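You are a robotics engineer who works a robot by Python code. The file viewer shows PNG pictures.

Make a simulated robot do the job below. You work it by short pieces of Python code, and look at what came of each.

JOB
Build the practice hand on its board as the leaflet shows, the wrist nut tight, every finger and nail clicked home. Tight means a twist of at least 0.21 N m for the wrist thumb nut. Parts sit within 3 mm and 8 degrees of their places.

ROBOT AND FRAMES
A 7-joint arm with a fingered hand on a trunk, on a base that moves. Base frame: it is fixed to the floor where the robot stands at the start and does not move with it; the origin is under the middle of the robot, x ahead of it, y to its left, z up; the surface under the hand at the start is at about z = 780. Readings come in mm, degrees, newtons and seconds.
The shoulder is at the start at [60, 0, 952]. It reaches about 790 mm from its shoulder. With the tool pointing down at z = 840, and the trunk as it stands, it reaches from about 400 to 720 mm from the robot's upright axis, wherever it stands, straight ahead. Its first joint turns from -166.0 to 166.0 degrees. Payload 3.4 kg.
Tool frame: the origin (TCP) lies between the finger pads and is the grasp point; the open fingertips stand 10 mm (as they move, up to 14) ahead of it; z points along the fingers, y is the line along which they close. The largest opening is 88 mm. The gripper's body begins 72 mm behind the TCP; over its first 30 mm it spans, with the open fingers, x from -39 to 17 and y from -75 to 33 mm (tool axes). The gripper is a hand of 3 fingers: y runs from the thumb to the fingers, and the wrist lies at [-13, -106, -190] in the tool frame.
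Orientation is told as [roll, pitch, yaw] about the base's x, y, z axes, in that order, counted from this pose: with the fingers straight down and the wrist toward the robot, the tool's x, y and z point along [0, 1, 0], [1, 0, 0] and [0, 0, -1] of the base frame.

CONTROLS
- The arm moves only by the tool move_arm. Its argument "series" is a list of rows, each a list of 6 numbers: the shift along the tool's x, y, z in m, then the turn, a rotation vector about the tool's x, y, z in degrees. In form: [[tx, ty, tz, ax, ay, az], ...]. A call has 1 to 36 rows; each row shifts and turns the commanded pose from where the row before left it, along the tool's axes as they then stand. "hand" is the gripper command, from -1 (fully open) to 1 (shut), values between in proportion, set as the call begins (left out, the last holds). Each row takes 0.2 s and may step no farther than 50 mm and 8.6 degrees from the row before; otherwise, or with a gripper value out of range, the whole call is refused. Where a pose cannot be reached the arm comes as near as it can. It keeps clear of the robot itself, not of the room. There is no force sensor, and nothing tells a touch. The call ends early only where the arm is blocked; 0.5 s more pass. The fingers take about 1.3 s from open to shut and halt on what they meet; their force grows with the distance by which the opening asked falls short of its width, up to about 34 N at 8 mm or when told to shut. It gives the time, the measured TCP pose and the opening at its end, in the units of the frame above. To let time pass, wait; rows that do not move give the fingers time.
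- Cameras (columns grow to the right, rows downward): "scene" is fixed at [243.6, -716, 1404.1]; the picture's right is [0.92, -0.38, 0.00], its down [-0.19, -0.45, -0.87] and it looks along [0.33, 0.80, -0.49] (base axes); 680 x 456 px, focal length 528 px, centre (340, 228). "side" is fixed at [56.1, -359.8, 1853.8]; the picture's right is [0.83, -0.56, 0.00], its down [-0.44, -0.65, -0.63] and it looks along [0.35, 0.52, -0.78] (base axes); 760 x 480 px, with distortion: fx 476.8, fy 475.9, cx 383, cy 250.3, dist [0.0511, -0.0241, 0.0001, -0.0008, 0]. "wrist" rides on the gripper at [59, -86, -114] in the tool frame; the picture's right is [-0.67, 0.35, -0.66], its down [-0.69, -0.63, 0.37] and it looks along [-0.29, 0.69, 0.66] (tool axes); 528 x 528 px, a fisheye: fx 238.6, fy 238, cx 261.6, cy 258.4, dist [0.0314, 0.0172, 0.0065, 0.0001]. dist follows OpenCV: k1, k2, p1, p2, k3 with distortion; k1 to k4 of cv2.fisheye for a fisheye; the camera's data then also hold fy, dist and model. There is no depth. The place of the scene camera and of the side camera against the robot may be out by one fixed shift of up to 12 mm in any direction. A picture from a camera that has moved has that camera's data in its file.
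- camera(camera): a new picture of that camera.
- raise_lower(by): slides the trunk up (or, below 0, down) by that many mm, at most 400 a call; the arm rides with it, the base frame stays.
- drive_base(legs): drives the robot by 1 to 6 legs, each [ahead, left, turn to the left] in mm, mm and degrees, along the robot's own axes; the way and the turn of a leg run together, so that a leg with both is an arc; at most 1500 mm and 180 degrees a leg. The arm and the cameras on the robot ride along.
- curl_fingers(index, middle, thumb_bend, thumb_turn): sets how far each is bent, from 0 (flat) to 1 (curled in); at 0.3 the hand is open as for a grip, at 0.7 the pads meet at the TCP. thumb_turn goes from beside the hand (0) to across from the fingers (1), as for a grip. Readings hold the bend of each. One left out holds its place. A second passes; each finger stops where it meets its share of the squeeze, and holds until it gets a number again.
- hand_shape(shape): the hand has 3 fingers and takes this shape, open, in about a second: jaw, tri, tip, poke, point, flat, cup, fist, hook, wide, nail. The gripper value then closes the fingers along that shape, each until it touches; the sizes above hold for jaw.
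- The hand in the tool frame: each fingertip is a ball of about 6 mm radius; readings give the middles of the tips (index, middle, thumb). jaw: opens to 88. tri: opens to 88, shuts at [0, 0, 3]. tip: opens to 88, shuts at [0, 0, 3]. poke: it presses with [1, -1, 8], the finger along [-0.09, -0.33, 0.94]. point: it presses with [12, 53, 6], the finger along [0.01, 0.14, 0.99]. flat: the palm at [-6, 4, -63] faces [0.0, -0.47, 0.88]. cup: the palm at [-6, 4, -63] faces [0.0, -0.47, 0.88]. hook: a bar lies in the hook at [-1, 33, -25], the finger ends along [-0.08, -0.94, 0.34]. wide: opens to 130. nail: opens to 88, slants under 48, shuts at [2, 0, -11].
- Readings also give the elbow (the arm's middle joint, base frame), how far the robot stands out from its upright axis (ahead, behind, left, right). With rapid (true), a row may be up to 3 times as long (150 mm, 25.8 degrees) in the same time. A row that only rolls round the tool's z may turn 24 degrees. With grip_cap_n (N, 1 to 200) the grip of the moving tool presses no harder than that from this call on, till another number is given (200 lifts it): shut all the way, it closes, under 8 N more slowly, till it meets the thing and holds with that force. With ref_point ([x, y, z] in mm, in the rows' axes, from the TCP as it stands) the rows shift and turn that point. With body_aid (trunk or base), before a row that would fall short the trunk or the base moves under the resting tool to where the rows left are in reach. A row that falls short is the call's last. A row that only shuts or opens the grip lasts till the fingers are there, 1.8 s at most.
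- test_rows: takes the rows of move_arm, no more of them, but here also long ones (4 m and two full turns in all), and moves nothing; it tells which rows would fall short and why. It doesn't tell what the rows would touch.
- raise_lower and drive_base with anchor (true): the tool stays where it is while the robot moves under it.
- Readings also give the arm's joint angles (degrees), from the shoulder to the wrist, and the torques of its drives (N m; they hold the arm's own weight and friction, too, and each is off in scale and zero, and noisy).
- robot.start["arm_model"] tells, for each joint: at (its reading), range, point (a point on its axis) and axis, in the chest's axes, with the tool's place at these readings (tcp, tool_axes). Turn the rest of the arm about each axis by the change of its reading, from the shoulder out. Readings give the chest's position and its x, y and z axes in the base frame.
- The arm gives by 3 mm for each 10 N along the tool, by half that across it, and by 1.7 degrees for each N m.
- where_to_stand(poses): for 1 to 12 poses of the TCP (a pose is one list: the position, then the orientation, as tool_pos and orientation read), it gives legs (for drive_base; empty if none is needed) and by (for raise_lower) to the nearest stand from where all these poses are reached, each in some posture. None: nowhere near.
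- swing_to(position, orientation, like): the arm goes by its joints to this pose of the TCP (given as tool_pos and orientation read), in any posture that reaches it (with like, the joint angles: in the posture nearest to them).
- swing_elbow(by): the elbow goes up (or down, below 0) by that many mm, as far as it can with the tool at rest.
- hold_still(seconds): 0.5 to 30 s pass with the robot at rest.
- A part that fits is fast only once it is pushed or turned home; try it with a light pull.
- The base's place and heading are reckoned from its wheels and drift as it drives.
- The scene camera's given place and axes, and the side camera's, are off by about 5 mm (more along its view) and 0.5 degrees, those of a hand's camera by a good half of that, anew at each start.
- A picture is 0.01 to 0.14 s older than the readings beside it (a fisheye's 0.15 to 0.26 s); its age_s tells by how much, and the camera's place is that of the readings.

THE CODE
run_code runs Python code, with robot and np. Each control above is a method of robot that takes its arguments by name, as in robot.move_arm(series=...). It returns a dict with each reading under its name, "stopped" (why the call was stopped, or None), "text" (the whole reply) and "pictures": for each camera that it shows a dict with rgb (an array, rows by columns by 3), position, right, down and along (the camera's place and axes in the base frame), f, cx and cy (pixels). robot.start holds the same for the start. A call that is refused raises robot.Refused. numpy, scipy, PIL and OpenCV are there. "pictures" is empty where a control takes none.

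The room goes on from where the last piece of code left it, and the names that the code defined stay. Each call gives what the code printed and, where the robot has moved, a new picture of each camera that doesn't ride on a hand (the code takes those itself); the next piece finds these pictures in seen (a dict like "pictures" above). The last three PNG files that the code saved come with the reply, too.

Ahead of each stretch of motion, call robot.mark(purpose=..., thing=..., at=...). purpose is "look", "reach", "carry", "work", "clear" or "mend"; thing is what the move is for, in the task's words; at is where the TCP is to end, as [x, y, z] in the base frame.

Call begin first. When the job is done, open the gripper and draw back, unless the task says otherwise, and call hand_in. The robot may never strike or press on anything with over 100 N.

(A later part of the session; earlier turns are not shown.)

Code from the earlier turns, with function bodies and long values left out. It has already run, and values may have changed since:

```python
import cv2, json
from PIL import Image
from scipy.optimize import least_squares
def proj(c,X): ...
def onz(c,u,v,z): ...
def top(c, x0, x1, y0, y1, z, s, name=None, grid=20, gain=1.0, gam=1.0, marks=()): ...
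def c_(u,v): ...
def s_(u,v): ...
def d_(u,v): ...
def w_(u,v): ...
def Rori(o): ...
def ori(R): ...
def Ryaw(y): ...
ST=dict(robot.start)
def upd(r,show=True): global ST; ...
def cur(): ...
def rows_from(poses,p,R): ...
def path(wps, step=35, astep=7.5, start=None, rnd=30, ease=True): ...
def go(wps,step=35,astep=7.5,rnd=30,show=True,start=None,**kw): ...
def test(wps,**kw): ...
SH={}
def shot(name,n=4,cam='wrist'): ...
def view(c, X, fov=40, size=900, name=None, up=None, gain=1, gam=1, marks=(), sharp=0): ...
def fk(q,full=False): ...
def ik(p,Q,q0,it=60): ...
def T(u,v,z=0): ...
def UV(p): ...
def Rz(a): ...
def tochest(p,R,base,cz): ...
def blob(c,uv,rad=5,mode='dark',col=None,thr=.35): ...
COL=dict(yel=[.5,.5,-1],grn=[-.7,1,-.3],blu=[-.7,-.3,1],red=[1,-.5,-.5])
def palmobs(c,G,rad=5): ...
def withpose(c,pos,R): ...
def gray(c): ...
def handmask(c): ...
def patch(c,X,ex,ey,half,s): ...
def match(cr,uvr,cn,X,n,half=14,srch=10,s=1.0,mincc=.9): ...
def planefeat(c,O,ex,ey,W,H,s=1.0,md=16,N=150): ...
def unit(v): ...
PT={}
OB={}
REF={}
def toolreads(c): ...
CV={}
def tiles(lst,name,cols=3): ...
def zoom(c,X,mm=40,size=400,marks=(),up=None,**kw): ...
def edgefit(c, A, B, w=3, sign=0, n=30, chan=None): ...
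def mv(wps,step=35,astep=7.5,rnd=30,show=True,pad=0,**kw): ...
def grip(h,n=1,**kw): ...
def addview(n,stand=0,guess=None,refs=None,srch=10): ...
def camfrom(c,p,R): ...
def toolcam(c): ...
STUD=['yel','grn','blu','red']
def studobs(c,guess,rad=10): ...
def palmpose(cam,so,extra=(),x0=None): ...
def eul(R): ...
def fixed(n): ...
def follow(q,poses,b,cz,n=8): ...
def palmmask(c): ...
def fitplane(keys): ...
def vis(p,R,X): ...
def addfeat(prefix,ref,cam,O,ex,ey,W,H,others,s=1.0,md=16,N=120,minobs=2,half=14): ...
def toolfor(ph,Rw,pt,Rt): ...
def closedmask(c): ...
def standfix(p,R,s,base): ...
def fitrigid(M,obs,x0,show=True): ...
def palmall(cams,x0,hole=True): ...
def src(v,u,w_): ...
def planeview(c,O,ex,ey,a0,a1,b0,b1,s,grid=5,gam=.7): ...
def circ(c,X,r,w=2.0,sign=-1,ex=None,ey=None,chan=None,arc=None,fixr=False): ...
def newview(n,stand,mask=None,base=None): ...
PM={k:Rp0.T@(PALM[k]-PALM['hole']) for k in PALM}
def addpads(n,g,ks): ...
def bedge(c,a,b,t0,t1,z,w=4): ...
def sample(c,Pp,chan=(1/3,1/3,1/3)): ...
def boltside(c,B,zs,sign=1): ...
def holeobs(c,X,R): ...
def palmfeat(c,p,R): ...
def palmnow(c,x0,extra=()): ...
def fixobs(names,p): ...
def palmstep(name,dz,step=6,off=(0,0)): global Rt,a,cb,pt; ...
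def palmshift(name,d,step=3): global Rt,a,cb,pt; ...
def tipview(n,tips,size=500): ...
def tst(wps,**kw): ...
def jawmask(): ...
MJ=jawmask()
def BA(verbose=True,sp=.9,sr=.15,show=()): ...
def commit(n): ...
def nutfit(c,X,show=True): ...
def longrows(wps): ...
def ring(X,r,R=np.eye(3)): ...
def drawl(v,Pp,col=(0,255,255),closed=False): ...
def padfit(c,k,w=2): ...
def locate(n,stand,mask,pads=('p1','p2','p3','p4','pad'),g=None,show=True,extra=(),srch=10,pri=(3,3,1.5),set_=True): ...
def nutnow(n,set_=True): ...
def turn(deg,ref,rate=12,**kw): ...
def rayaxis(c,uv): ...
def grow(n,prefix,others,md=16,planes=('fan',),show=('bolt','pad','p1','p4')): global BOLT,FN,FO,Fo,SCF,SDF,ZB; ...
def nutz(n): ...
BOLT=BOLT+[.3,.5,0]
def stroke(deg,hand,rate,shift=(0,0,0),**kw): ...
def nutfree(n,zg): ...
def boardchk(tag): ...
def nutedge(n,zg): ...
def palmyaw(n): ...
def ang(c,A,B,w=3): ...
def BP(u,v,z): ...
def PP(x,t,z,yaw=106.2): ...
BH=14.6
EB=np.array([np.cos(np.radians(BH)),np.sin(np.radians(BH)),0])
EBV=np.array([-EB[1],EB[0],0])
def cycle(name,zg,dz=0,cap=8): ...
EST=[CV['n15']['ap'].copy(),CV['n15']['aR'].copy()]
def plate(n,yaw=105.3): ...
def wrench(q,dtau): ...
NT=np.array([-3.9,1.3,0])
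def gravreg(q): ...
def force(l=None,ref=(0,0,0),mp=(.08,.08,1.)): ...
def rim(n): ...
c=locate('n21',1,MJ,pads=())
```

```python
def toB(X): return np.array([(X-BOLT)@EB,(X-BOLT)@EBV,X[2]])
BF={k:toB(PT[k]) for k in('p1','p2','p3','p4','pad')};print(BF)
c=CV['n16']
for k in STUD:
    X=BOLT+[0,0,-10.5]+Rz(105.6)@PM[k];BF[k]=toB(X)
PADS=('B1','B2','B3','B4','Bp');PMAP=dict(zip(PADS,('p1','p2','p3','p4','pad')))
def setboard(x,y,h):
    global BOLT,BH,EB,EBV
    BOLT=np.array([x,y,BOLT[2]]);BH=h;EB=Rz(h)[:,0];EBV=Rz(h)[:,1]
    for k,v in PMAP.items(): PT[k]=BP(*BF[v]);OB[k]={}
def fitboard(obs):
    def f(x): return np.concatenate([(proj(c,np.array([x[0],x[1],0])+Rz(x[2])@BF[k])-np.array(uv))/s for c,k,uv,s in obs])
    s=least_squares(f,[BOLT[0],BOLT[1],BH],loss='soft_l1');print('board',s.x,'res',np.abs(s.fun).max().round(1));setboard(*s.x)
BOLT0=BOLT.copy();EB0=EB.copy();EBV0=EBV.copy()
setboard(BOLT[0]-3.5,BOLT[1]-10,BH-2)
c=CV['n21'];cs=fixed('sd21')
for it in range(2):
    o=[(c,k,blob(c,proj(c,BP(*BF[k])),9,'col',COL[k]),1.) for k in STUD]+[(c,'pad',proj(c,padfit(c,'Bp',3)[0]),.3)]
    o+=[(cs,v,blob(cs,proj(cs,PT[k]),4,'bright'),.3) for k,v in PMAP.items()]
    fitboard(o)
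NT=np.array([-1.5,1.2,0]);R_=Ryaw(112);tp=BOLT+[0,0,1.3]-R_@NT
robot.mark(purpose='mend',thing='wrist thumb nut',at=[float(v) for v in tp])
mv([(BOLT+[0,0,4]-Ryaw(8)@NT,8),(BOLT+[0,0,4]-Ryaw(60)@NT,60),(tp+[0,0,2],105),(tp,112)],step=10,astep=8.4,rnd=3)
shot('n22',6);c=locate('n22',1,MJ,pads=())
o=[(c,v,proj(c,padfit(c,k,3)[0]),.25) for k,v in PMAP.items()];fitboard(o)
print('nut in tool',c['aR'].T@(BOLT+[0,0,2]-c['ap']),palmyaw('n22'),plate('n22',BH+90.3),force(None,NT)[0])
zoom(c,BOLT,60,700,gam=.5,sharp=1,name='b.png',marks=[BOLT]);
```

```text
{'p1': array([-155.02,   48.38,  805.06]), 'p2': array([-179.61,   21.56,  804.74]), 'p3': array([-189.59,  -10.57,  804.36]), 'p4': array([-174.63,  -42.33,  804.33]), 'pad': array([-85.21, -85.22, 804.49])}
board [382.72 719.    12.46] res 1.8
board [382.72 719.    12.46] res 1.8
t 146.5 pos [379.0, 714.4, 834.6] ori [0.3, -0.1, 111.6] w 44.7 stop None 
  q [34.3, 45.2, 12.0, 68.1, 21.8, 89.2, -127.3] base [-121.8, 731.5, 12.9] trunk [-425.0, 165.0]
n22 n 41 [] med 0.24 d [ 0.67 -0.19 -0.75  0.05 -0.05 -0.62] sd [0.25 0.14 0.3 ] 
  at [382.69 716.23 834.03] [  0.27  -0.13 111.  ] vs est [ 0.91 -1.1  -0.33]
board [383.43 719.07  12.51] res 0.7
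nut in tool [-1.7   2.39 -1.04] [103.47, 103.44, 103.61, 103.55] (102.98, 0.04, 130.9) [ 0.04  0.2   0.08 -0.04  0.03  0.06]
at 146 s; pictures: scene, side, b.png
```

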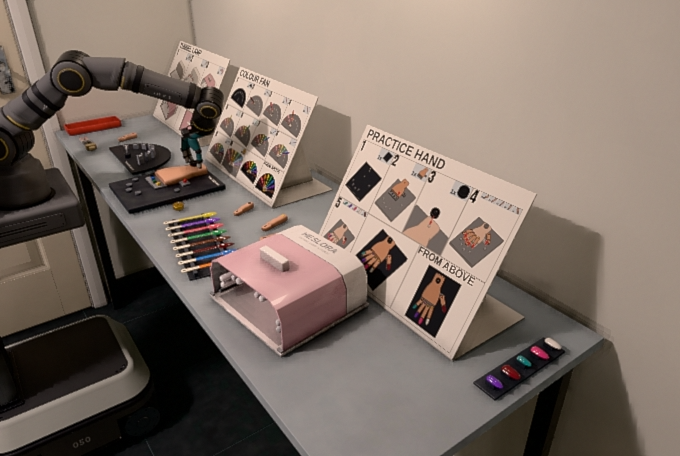

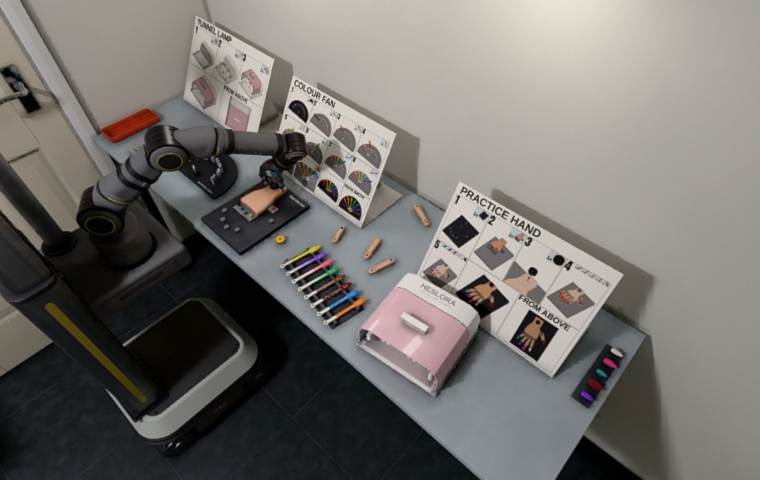

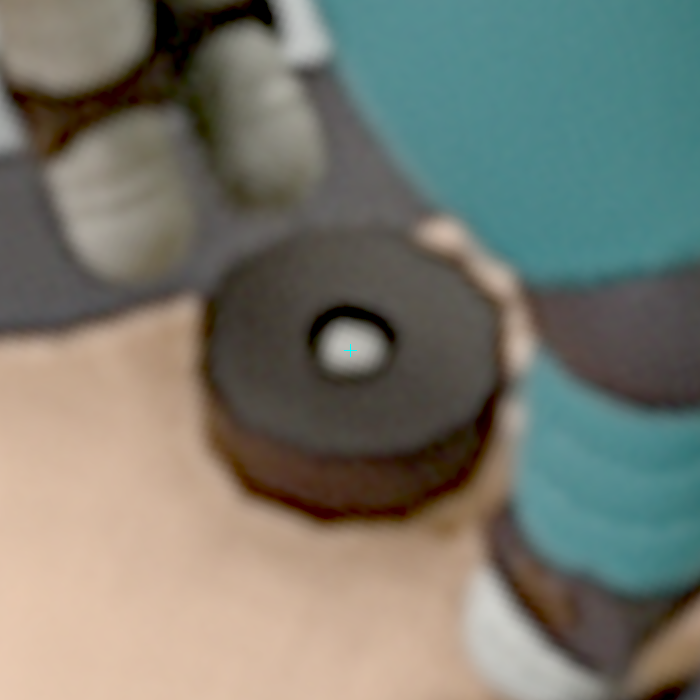

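```python
NT=np.array([-1.6,1.6,0])
robot.mark(purpose='work',thing='wrist thumb nut',at=[float(v) for v in EST[0]])
mv([(EST[0]+EST[1]@[0,.7,1.2],EST[1])],step=3,show=False)
grip(1,grip_cap_n=28);print(force(None,NT)[0]);shot('n23',6);locate('n23',1,MJ,pads=PADS,set_=False)
turn(20,NT,7);print(ST['fingertips'],*force(None,NT))
shot('n24',6);c=locate('n24',1,MJ,pads=PADS,set_=False);print(palmyaw('n24'))
def rim(n):
    c=CV[n];tc=toolcam(SH[n]);X=c['aR'].T@(BOLT+[0,0,-8.4]-c['ap'])
    an=np.radians(np.arange(-80,60,1.));rs=np.arange(11,15.5,.05);D=np.stack([np.cos(an),np.sin(an),0*an],1)
    I=sample(tc,X+rs[:,None,None]*D[None],(1,0,0));I=np.clip(I/I.max()*255,0,255).astype(np.uint8)
    return cv2.cvtColor(cv2.resize(I,(1400,260)),cv2.COLOR_GRAY2RGB)
tiles([rim(n) for n in('n22','n23','n24')],'b.png',1)
tiles([zoom(toolcam(SH[n]),NT,45,700,gam=.5,sharp=1,up=(0,0,-1))['im'] for n in('n23','n24')],'a.png',2)
```

```text
t 149.3 pos [376.7, 711.8, 832.3] ori [0.3, -0.1, 111.6] w 17.2 stop None 
  q [34.4, 45.1, 11.9, 68.5, 21.8, 89.0, -127.6] base [-121.9, 731.4, 12.9] trunk [-425.0, 165.0]
  tips [[10.2, 10.0, 1.3], [-9.3, 16.9, 3.3], [1.0, -14.4, 2.5]] bend [0.67, 0.6, 0.61, 1.0]
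[ 2.44  2.35  1.24 -0.1   0.06  0.06]
n23 n 43 ['B1', 'B2', 'B3', 'B4', 'Bp'] med 0.22 d [-0.15  0.24  0.11  0.03  0.18  0.08] sd [0.09 0.06 0.08] 
  at [380.05 715.04 832.32] [  0.47  -0.14 111.66] vs est [-2.38 -1.84 -0.51]
t 150.8 pos [376.7, 717.9, 833.3] ori [0.5, -0.3, 92.3] w 7.3 stop None 
  q [36.7, 37.7, 10.8, 80.7, 29.7, 76.4, -117.3] base [-121.7, 731.7, 12.9] trunk [-425.0, 165.0]
[[4.6, 8.2, 2.0], [-7.4, 9.9, 3.0], [5.4, 3.1, -2.5]] [ 1.2  -8.73  2.31  0.1  -0.04 -0.1 ] [0.44 0.4  0.55 0.07 0.08 0.06]
n24 n 67 [] med 0.11 d [-0.57  0.25 -0.86 -0.01  0.04  0.27] sd [0.29 0.11 0.27] 
  at [379.34 721.25 832.56] [ 0.54 -0.29 92.46] vs est [-2.44  3.93 -0.27]
[104.94, 104.39, 103.89, 108.68]
at 151 s; pictures: scene, side, b.png, a.png
```

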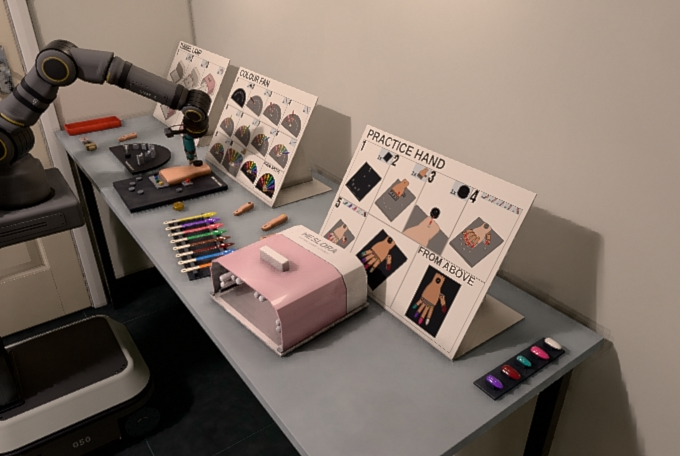

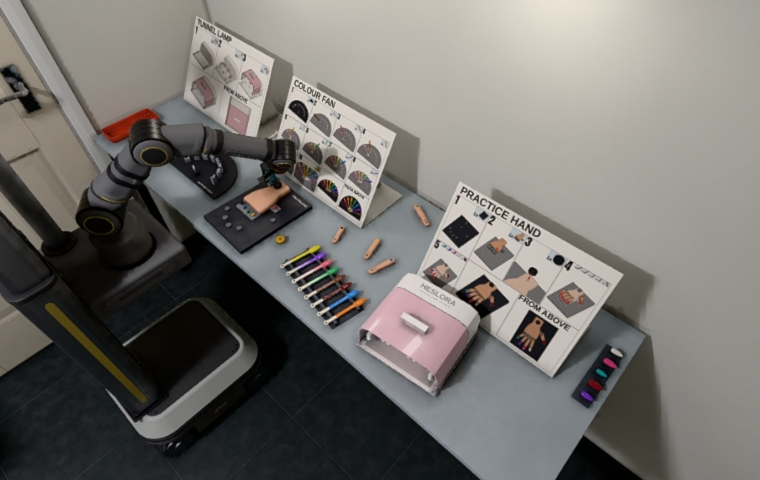

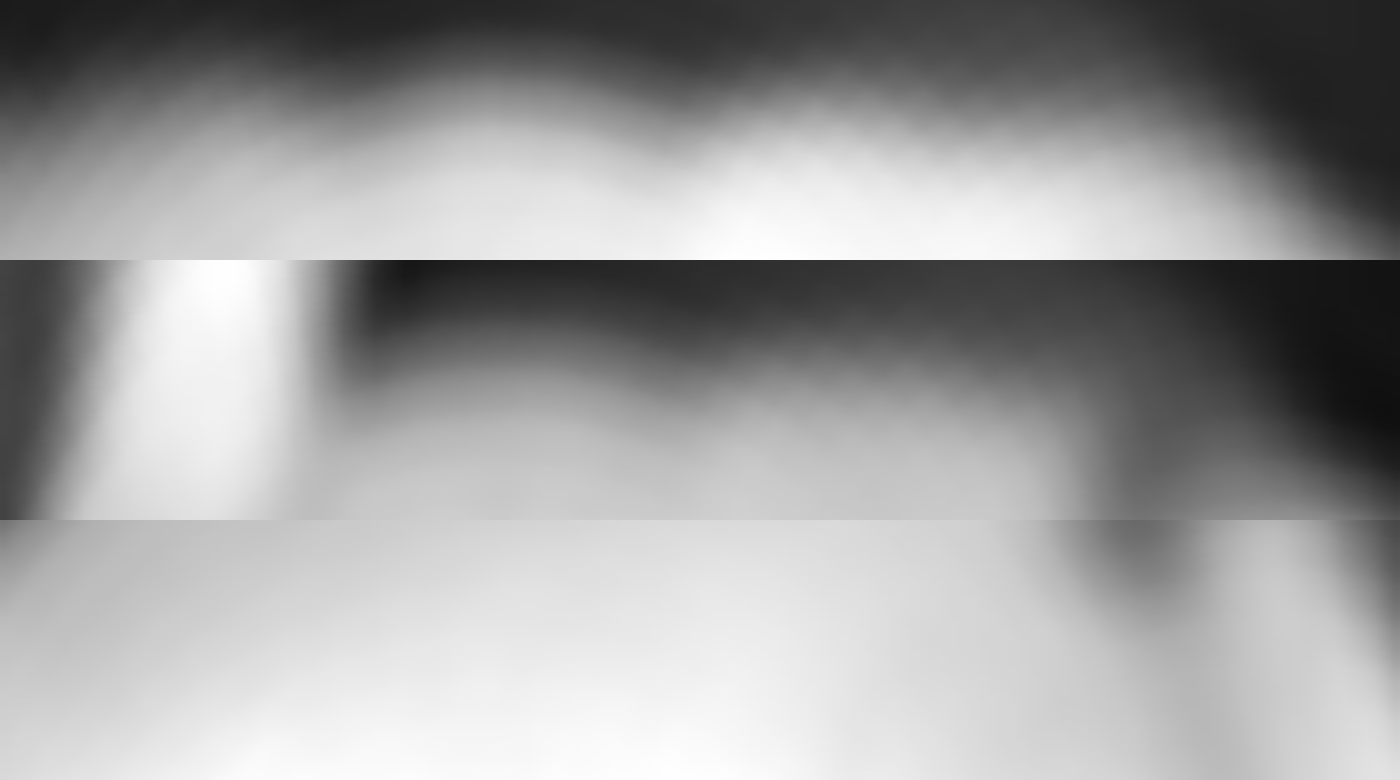

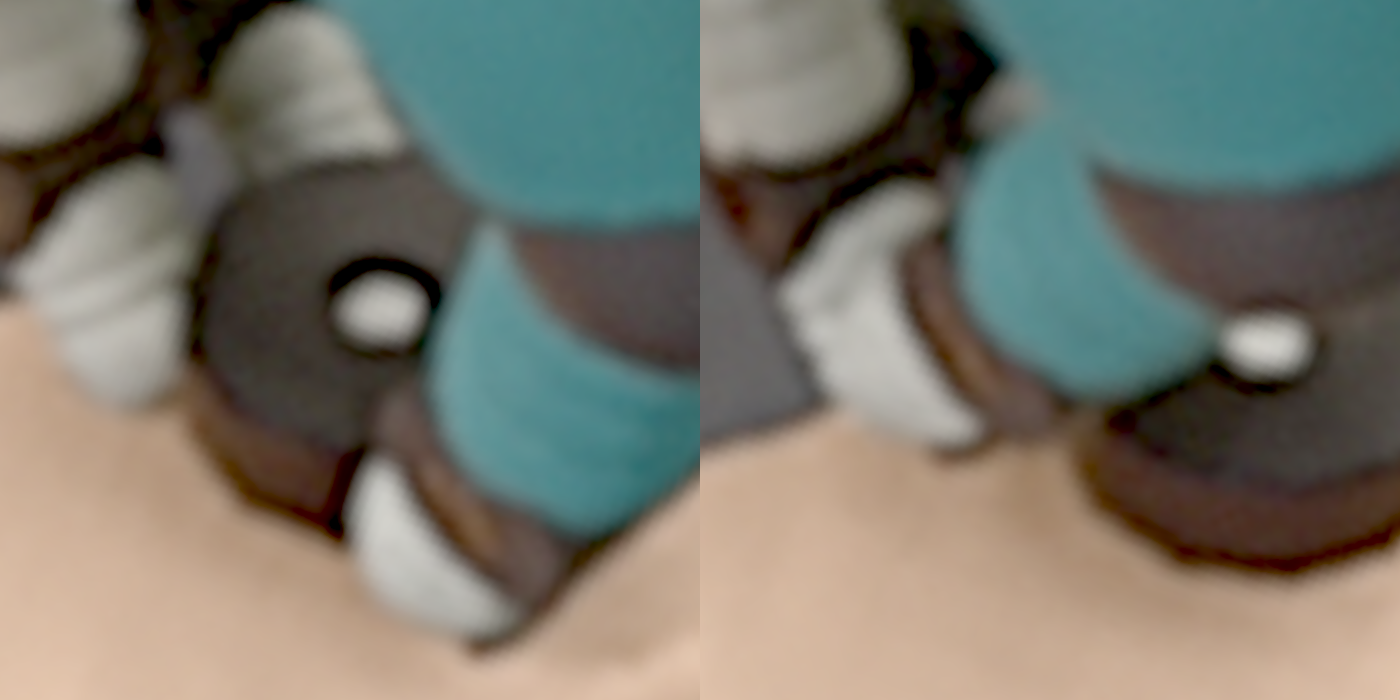

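```python
robot.mark(purpose='mend',thing='wrist thumb nut',at=[float(v) for v in EST[0]+[0,0,2]])
mv([(EST[0]+[-1,2,1.5],EST[1])],step=4,hand=0.3,pad=3)
shot('n25',6);c=locate('n25',1,MJ,pads=());shot('sd25',6,'side');cs=fixed('sd25')
X=onz(c,*blob(c,proj(c,c['ap']+c['aR']@[-15,-2,0]),12,'bright'),833);print('bolt tip guess',X)
Image.fromarray(SH['n25']['rgb']).resize((1056,1056),Image.BICUBIC).save('a.png')
top(c,170,440,590,790,804.5,4.5,'b.png',grid=10,gam=.7,marks=[PT[k] for k in PADS]);
```

```text
t 152.3 pos [377.2, 716.9, 833.8] ori [0.4, -0.1, 91.9] w 46.3 stop None 
  q [36.7, 37.4, 10.8, 80.7, 29.7, 76.3, -117.0] base [-121.7, 731.4, 12.9] trunk [-425.0, 165.0]
n25 n 70 [] med 0.13 d [ 0.17 -0.74  0.19  0.05 -0.07  0.04] sd [0.29 0.11 0.27] 
  at [381.   719.06 833.95] [ 0.37 -0.14 91.83] vs est [ 0.22 -0.26 -0.39]
bolt tip guess [393.41 715.65 833.  ]
at 152 s; pictures: scene, side, a.png, b.png
```

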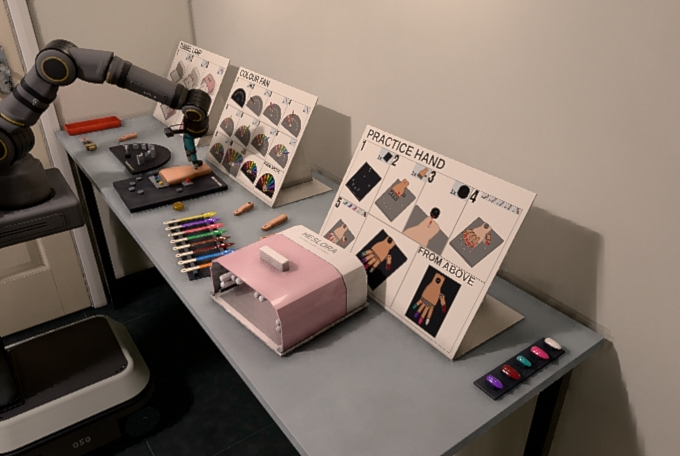

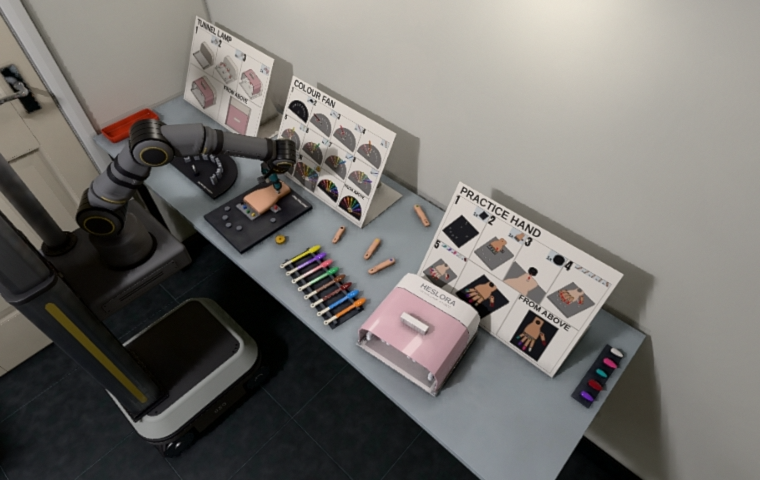

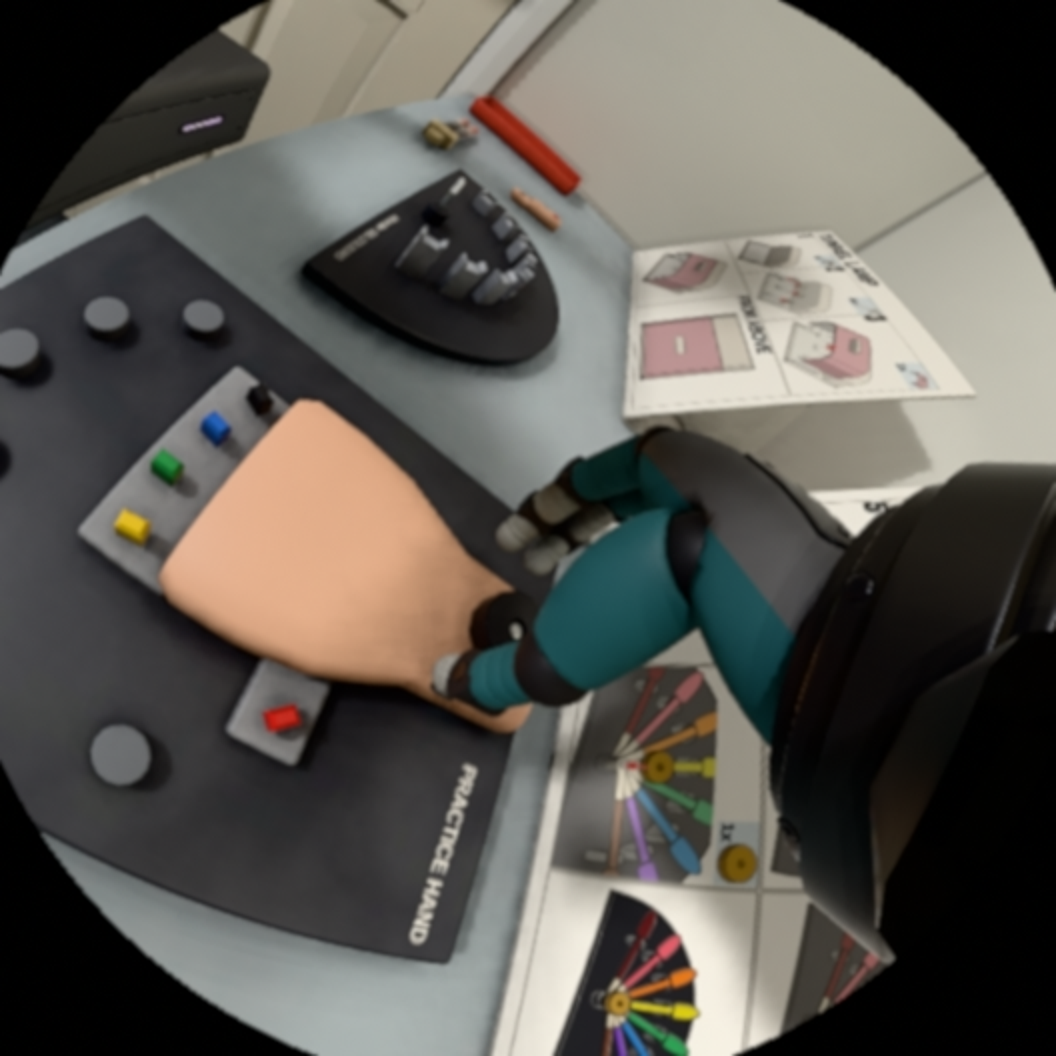

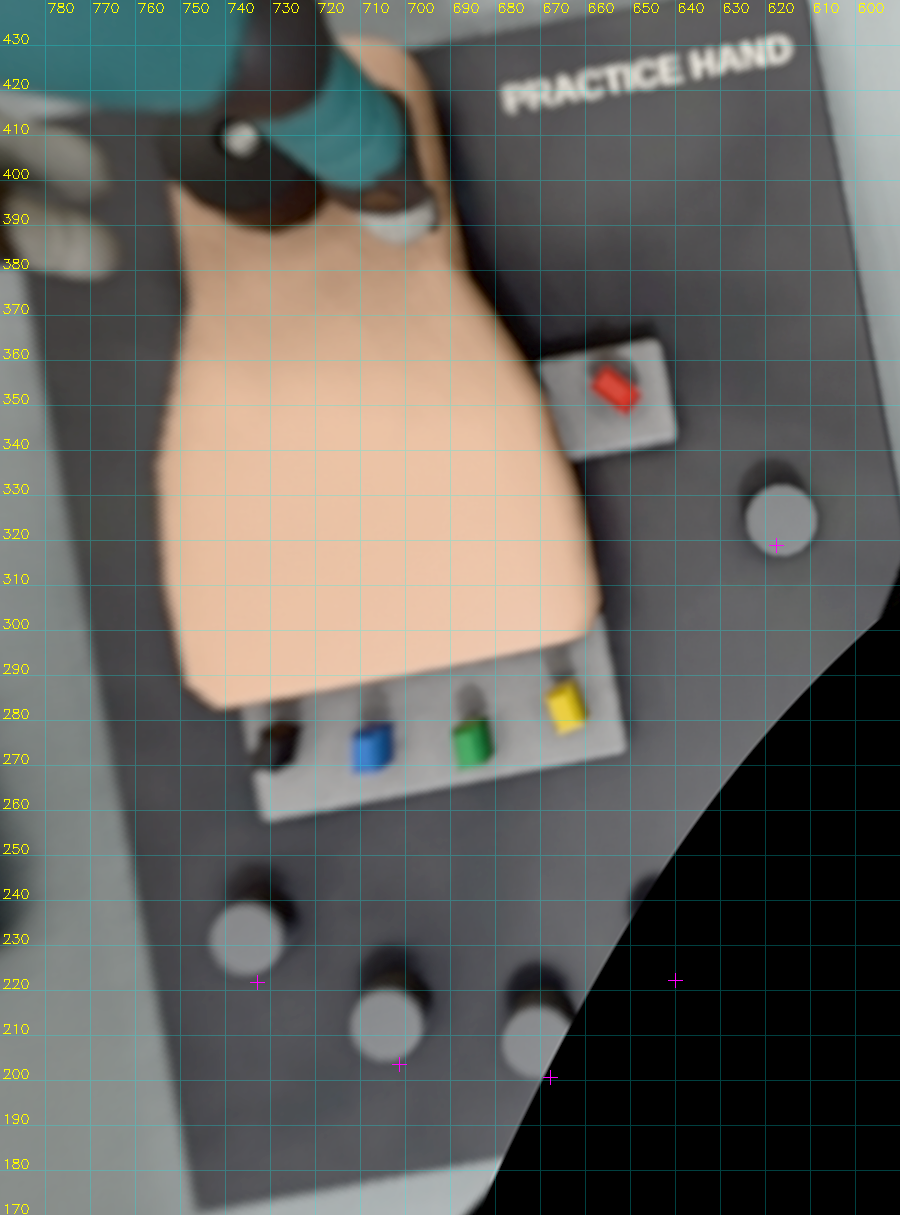

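```python
setboard(392.3,716,10.7)
def regboard(n,ks=PADS):
    c=CV[n];o=[]
    for k in ks:
        q=proj(c,PT[k])
        if min(q)<16 or max(q)>512: continue
        X,e=padfit(c,k,3)
        if e<.2:o.append((c,PMAP[k],proj(c,X),.25))
    print([k for _,k,_,_ in o]);fitboard(o)
regboard('n25');regboard('n25')
NT=np.array([-.3,1.5,0]);R_=Ryaw(120);tp=BOLT+[0,0,.3]-R_@NT
robot.mark(purpose='mend',thing='wrist thumb nut',at=[float(v) for v in tp])
mv([(tp+[0,0,2],112),(tp,120)],step=7,astep=8,rnd=3)
shot('n26',8);c=locate('n26',1,MJ,pads=PADS)
print('nut in tool',c['aR'].T@(BOLT+[0,0,1]-c['ap']),palmyaw('n26'),plate('n26',BH+90.3),force(None,NT)[0])
def phase(n,B=None,h=None,a0=-50,a1=55,z=-8.4):
    c=CV[n];B=BOLT if B is None else B;h=BH if h is None else h
    d=c['position']-B;az=np.degrees(np.arctan2(d[1],d[0]));an=az-np.arange(a0,a1,1.5);rs=np.arange(10.5,16,.05)
    D=np.stack([np.cos(np.radians(an)),np.sin(np.radians(an)),0*an],1)
    I=sample(c,B+[0,0,z]+rs[None,:,None]*D[:,None,:],(1,0,0));g=np.gradient(cv2.GaussianBlur(I,(0,0),sigmaX=4,sigmaY=.5),axis=1);g=np.clip(g-.5*g.max(1,keepdims=True),0,None);e=(g*rs).sum(1)/g.sum(1)
    out=[]
    for N in(10,11,12,14):
        t=np.radians(an-h);A=np.c_[np.ones(len(t)),np.cos(t),np.sin(t),np.cos(2*t),np.cos(N*t),np.sin(N*t)];k=np.linalg.lstsq(A,e,rcond=None)[0]
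        out.append((N,round(float(np.degrees(np.arctan2(k[-1],k[-2]))/N%(360/N)),1),round(float(np.hypot(k[-1],k[-2])),2),round(float(np.std(e-A@k)),3)))
    return out
print(phase('n26'));print(phase('n22',np.array([383.43,719.07,BOLT[2]]),12.51))
for n in('n16','n15'): print(n,phase(n,BOLT0,14.6,-20,60))
for n in('n17','n18','n19'): print(n,phase(n,BOLT0,14.6,5,75))
zoom(c,BOLT,50,700,gam=.5,sharp=1,name='b.png',marks=[BOLT]);
```

```text
['p1', 'p2', 'pad']
board [392.74 715.51  10.48] res 1.0
['p1', 'p2', 'pad']
board [392.75 715.51  10.48] res 1.0
t 153.8 pos [390.2, 711.8, 834.5] ori [-0.2, 0.1, 119.9] w 45.9 stop None 
  q [32.7, 50.8, 13.1, 58.4, 17.9, 95.7, -131.2] base [-121.8, 731.5, 12.9] trunk [-425.0, 165.0]
n26 n 17 ['B1', 'B2', 'B3', 'B4', 'Bp'] med 0.17 d [ 0.32 -0.49 -0.44  0.03  0.04 -0.42] sd [0.11 0.08 0.1 ] 
  at [393.45 714.11 833.74] [ -0.12   0.   119.42] vs est [0.21 0.05 0.38]
nut in tool [-0.07  1.57 -0.32] [101.49, 101.48, 101.69, 101.5] (101.05, 0.04, 131.2) [-0.01  0.12  0.14 -0.04  0.03  0.06]
[(10, 30.2, 0.06, 0.197), (11, 26.5, 0.09, 0.191), (12, 17.2, 0.15, 0.172), (14, 2.0, 0.15, 0.174)]
[(10, 17.4, 0.18, 0.097), (11, 5.5, 0.21, 0.054), (12, 25.4, 0.19, 0.067), (14, 4.8, 0.07, 0.141)]
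n16 [(10, 25.9, 0.16, 0.135), (11, 13.1, 0.13, 0.146), (12, 1.5, 0.1, 0.158), (14, 5.8, 0.09, 0.159)]
n15 [(10, 26.3, 0.15, 0.124), (11, 13.0, 0.12, 0.135), (12, 1.0, 0.09, 0.146), (14, 3.7, 0.06, 0.152)]
n17 [(10, 10.9, 0.19, 0.017), (11, 27.9, 0.17, 0.019), (12, 11.9, 0.15, 0.035), (14, 11.8, 0.11, 0.081)]
n18 [(10, 24.1, 0.44, 0.232), (11, 4.5, 0.36, 0.284), (12, 18.7, 0.24, 0.335), (14, 23.4, 0.09, 0.363)]
n19 [(10, 32.0, 0.29, 0.041), (11, 8.6, 0.27, 0.074), (12, 19.4, 0.23, 0.117), (14, 12.8, 0.11, 0.178)]
at 154 s; pictures: scene, side, b.png
```

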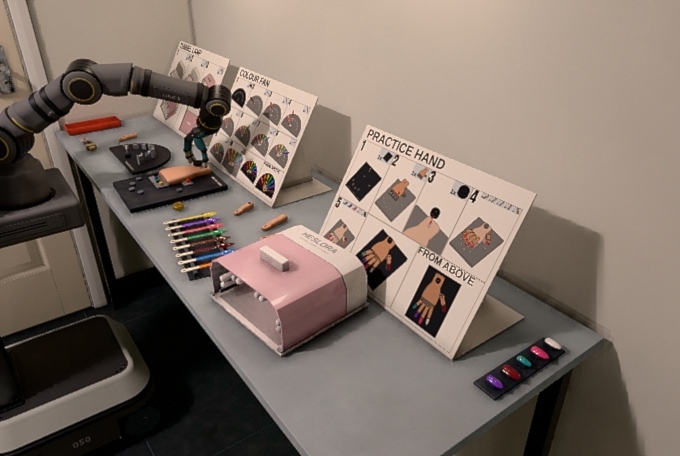

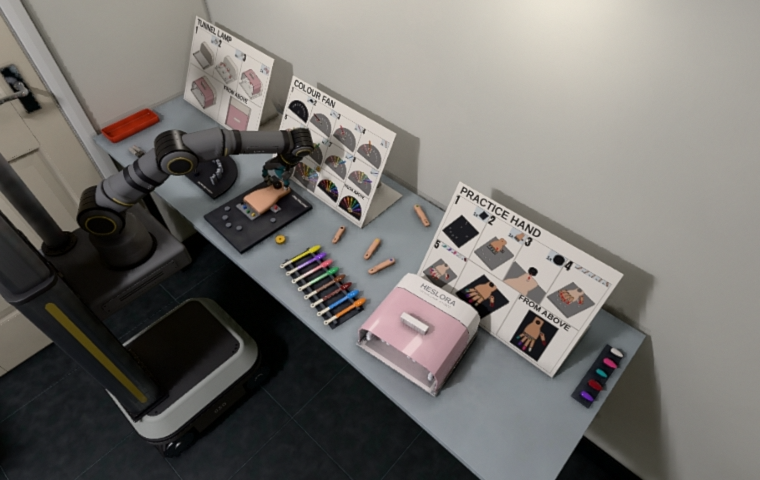

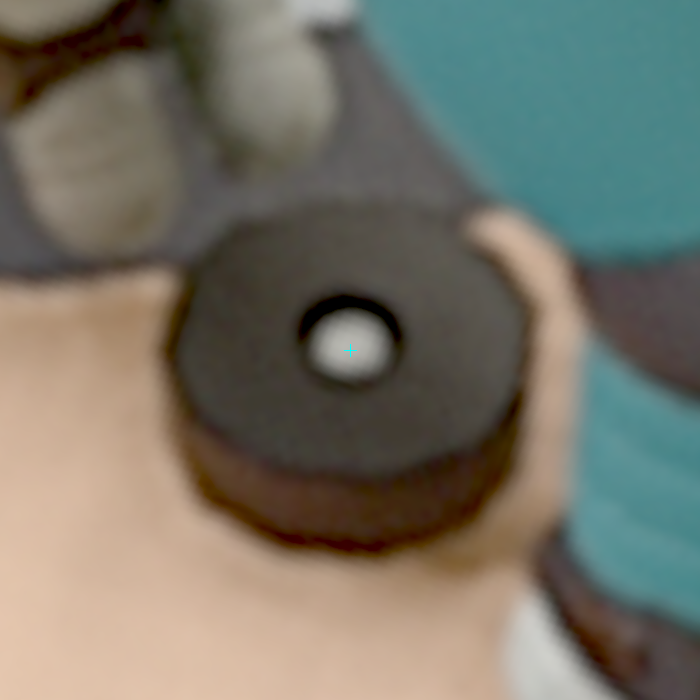

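```python
robot.mark(purpose='work',thing='wrist thumb nut',at=[float(v) for v in EST[0]])
def snug(deg,name,h=.785,cap=19,rate=10):
    r1=stroke(deg,h,rate,grip_cap_n=cap)
    r2=stroke(-deg,.42,20)
    print('held',r1['fingertips'],*force(r1,NT));print('free',force(r2,NT)[0])
    shot(name,8);c=locate(name,1,MJ,pads=(),set_=False);regboard(name);c=locate(name,1,MJ,pads=PADS)
    print('nut in tool',c['aR'].T@(BOLT+[0,0,1]-c['ap']),palmyaw(name),phase(name));return c
c=snug(40,'n27')
tiles([zoom(CV[n],BOLT,50,700,gam=.5,sharp=1,marks=[BOLT])['im'] for n in('n26','n27')],'b.png',2)
```

```text
t 156.5 pos [386.8, 713.1, 833.3] ori [0.2, 0.0, 80.2] w 18.0 stop None 
  q [36.4, 35.2, 8.5, 84.5, 34.3, 69.4, -111.3] base [-121.8, 731.5, 12.9] trunk [-425.0, 165.0]
t 158.7 pos [389.2, 711.0, 833.0] ori [-0.2, 0.1, 119.8] w 37.5 stop None 
  q [32.4, 50.6, 12.2, 59.1, 18.6, 95.2, -131.6] base [-121.8, 731.5, 12.9] trunk [-425.0, 165.0]
held [[5.7, 12.9, 3.6], [-8.4, 16.3, 3.1], [2.4, -15.7, 2.0]] [ 2.87 -3.3   1.38  0.03 -0.02 -0.22] [0.44 0.39 0.56 0.07 0.08 0.06]
free [ 0.04  0.15  0.09 -0.03  0.03  0.06]
n27 n 8 [] med 0.19 d [ 1.26 -0.43 -0.57  0.91  0.09 -0.29] sd [0.28 0.35 0.61] 
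  at [393.85 713.99 832.92] [ -0.58  -0.71 119.39] vs est [ 0.4  -0.12 -0.82]
['p1', 'p2', 'p3', 'p4', 'pad']
board [393.87 715.73  11.24] res 1.6
n27 n 13 ['B1', 'B2', 'B3', 'B4', 'Bp'] med 0.16 d [ 1.24 -0.38 -0.64  0.84  0.05 -0.32] sd [0.14 0.09 0.1 ] 
  at [393.83 714.04 832.86] [ -0.58  -0.63 119.36] vs est [ 0.38 -0.07 -0.89]
nut in tool [-0.87  1.47 -1.18] [102.37, 102.35, 102.62, 102.11] [(10, 33.9, 0.52, 0.432), (11, 23.7, 0.54, 0.422), (12, 14.8, 0.47, 0.463), (14, 4.0, 0.29, 0.527)]
at 159 s; pictures: scene, side, b.png
```

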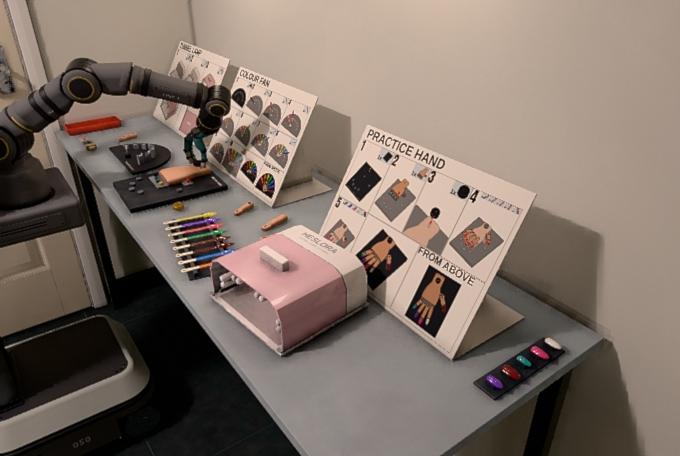

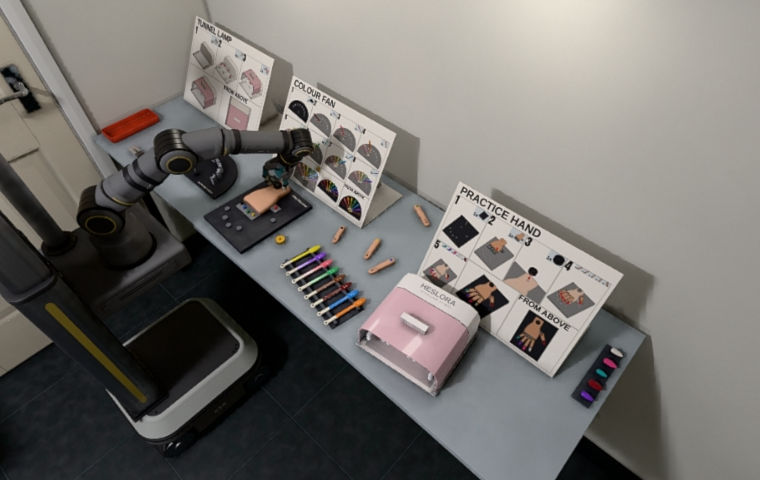

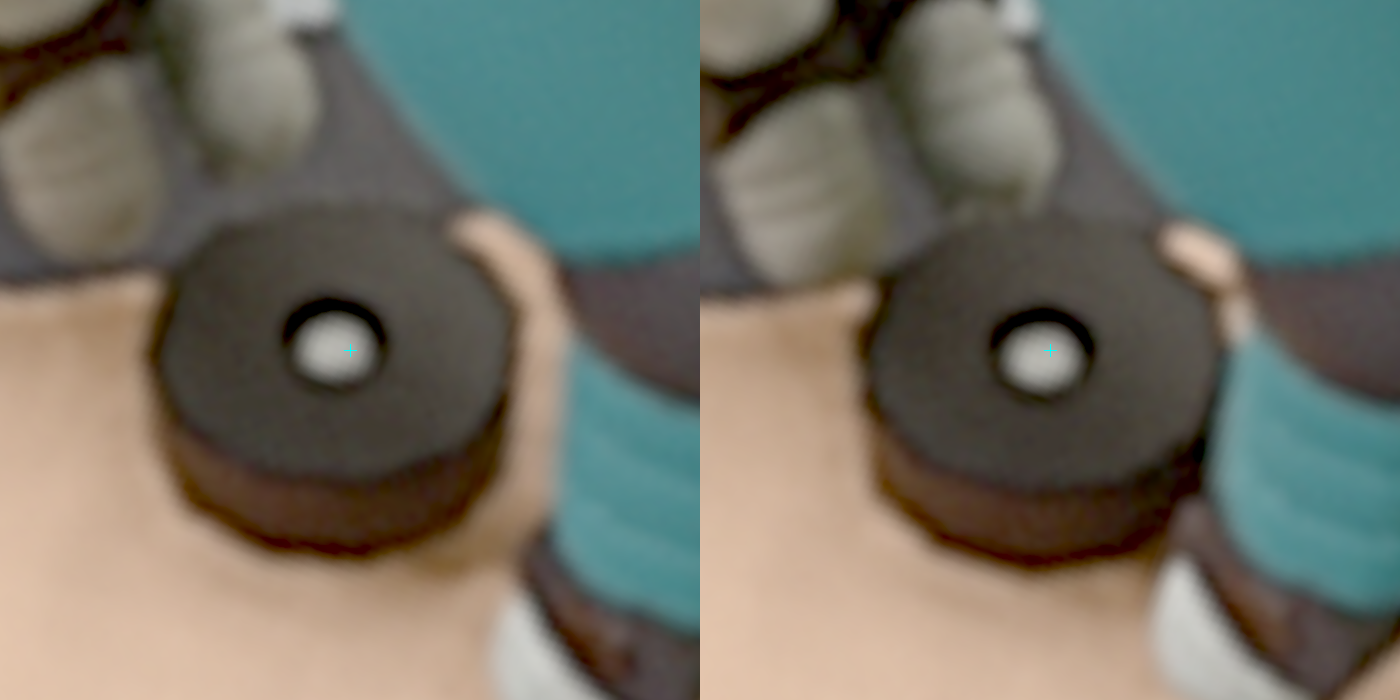

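```python
setboard(392.75,715.51,10.48)
def locpads(n,mask=None):
    keep=dict(REF);REF.clear()
    try: c=locate(n,1,MJ if mask is None else mask,pads=PADS,pri=(3,3,1))
    finally: REF.update(keep)
    return c
c=locpads('n27');cur_=c['aR'].T@(BOLT+[0,0,1]-c['ap']);print(cur_,phase('n27',a0=-30))
NT=np.array([1.2,1.3,0]);d=EST[1]@(cur_*[1,1,0]-NT)
mv([(EST[0]+d,EST[1])],step=3,show=False)
r1=stroke(28,.83,9,grip_cap_n=24)
r1b=upd(robot.move_arm(series=[[0.]*6]),False)
r2=stroke(-28,.42,14)
for r in(r1,r1b): print('held',r['time_s'],r['fingertips'],r['width'],force(r,NT)[0])
print('free',force(r2,NT)[0])
shot('n28',8);c=locpads('n28');boardchk('d')
print('nut in tool',c['aR'].T@(BOLT+[0,0,1]-c['ap']),palmyaw('n28'),phase('n28',a0=-30))
tiles([zoom(CV[n],BOLT,50,600,gam=.5,sharp=1,marks=[BOLT])['im'] for n in('n26','n27','n28')],'b.png',3)
```

```text
n27 n 5 ['B1', 'B2', 'B3', 'B4', 'Bp'] med 0.10 d [ 0.77 -0.02  0.2   0.21 -0.07 -0.86] sd [0.23 0.24 0.72] 
  at [393.36 714.4  833.69] [ -0.37  -0.02 118.81] vs est [-0.47  0.36  0.83]
[-0.    1.27 -0.37] [(10, 0.7, 0.19, 0.114), (11, 23.8, 0.19, 0.113), (12, 12.7, 0.17, 0.131), (14, 22.1, 0.05, 0.167)]
t 161.7 pos [388.6, 712.1, 834.4] ori [0.2, 0.1, 92.3] w 17.3 stop None 
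  q [36.4, 40.3, 10.7, 76.4, 29.0, 77.6, -116.5] base [-121.8, 731.5, 12.9] trunk [-425.0, 165.0]
t 164.5 pos [389.9, 711.9, 834.6] ori [-0.1, 0.1, 120.0] w 37.7 stop None 
  q [32.6, 51.1, 13.1, 58.3, 17.8, 95.6, -131.1] base [-121.8, 731.5, 12.9] trunk [-425.0, 165.0]
held 161.7 [[4.7, 15.0, 2.9], [-10.6, 14.0, 2.0], [-7.5, -15.5, 1.0]] 17.3 [ 1.9  -1.46  2.02 -0.02  0.   -0.27]
held 162.2 [[4.7, 15.0, 2.9], [-10.6, 14.0, 2.0], [-6.5, -15.9, 1.5]] 17.4 [ 0.93 -1.5   1.87 -0.01  0.03 -0.21]
free [ 0.05  0.2   0.04 -0.04  0.03  0.07]
n28 n 4 ['B1', 'B2', 'B3', 'Bp'] med 0.07 d [ 0.89  0.23  0.25  0.07  0.03 -0.67] sd [0.24 0.26 0.73] 
  at [394.28 715.08 833.96] [ -0.06   0.07 119.21] vs est [-0.15  0.13  0.26]
pad shifts px [[2.6, 0.1], [-0.1, 0.5], [0.6, 0.9], [2.6, -0.4], [0.5, 0.4], [1.1, 2.0]]
nut in tool [ 1.12  1.12 -0.11] [101.45, 101.43, 101.69, 101.53] [(10, 35.9, 0.16, 0.058), (11, 22.0, 0.14, 0.074), (12, 10.2, 0.11, 0.099), (14, 10.9, 0.03, 0.119)]
at 164 s; pictures: scene, side, b.png
```

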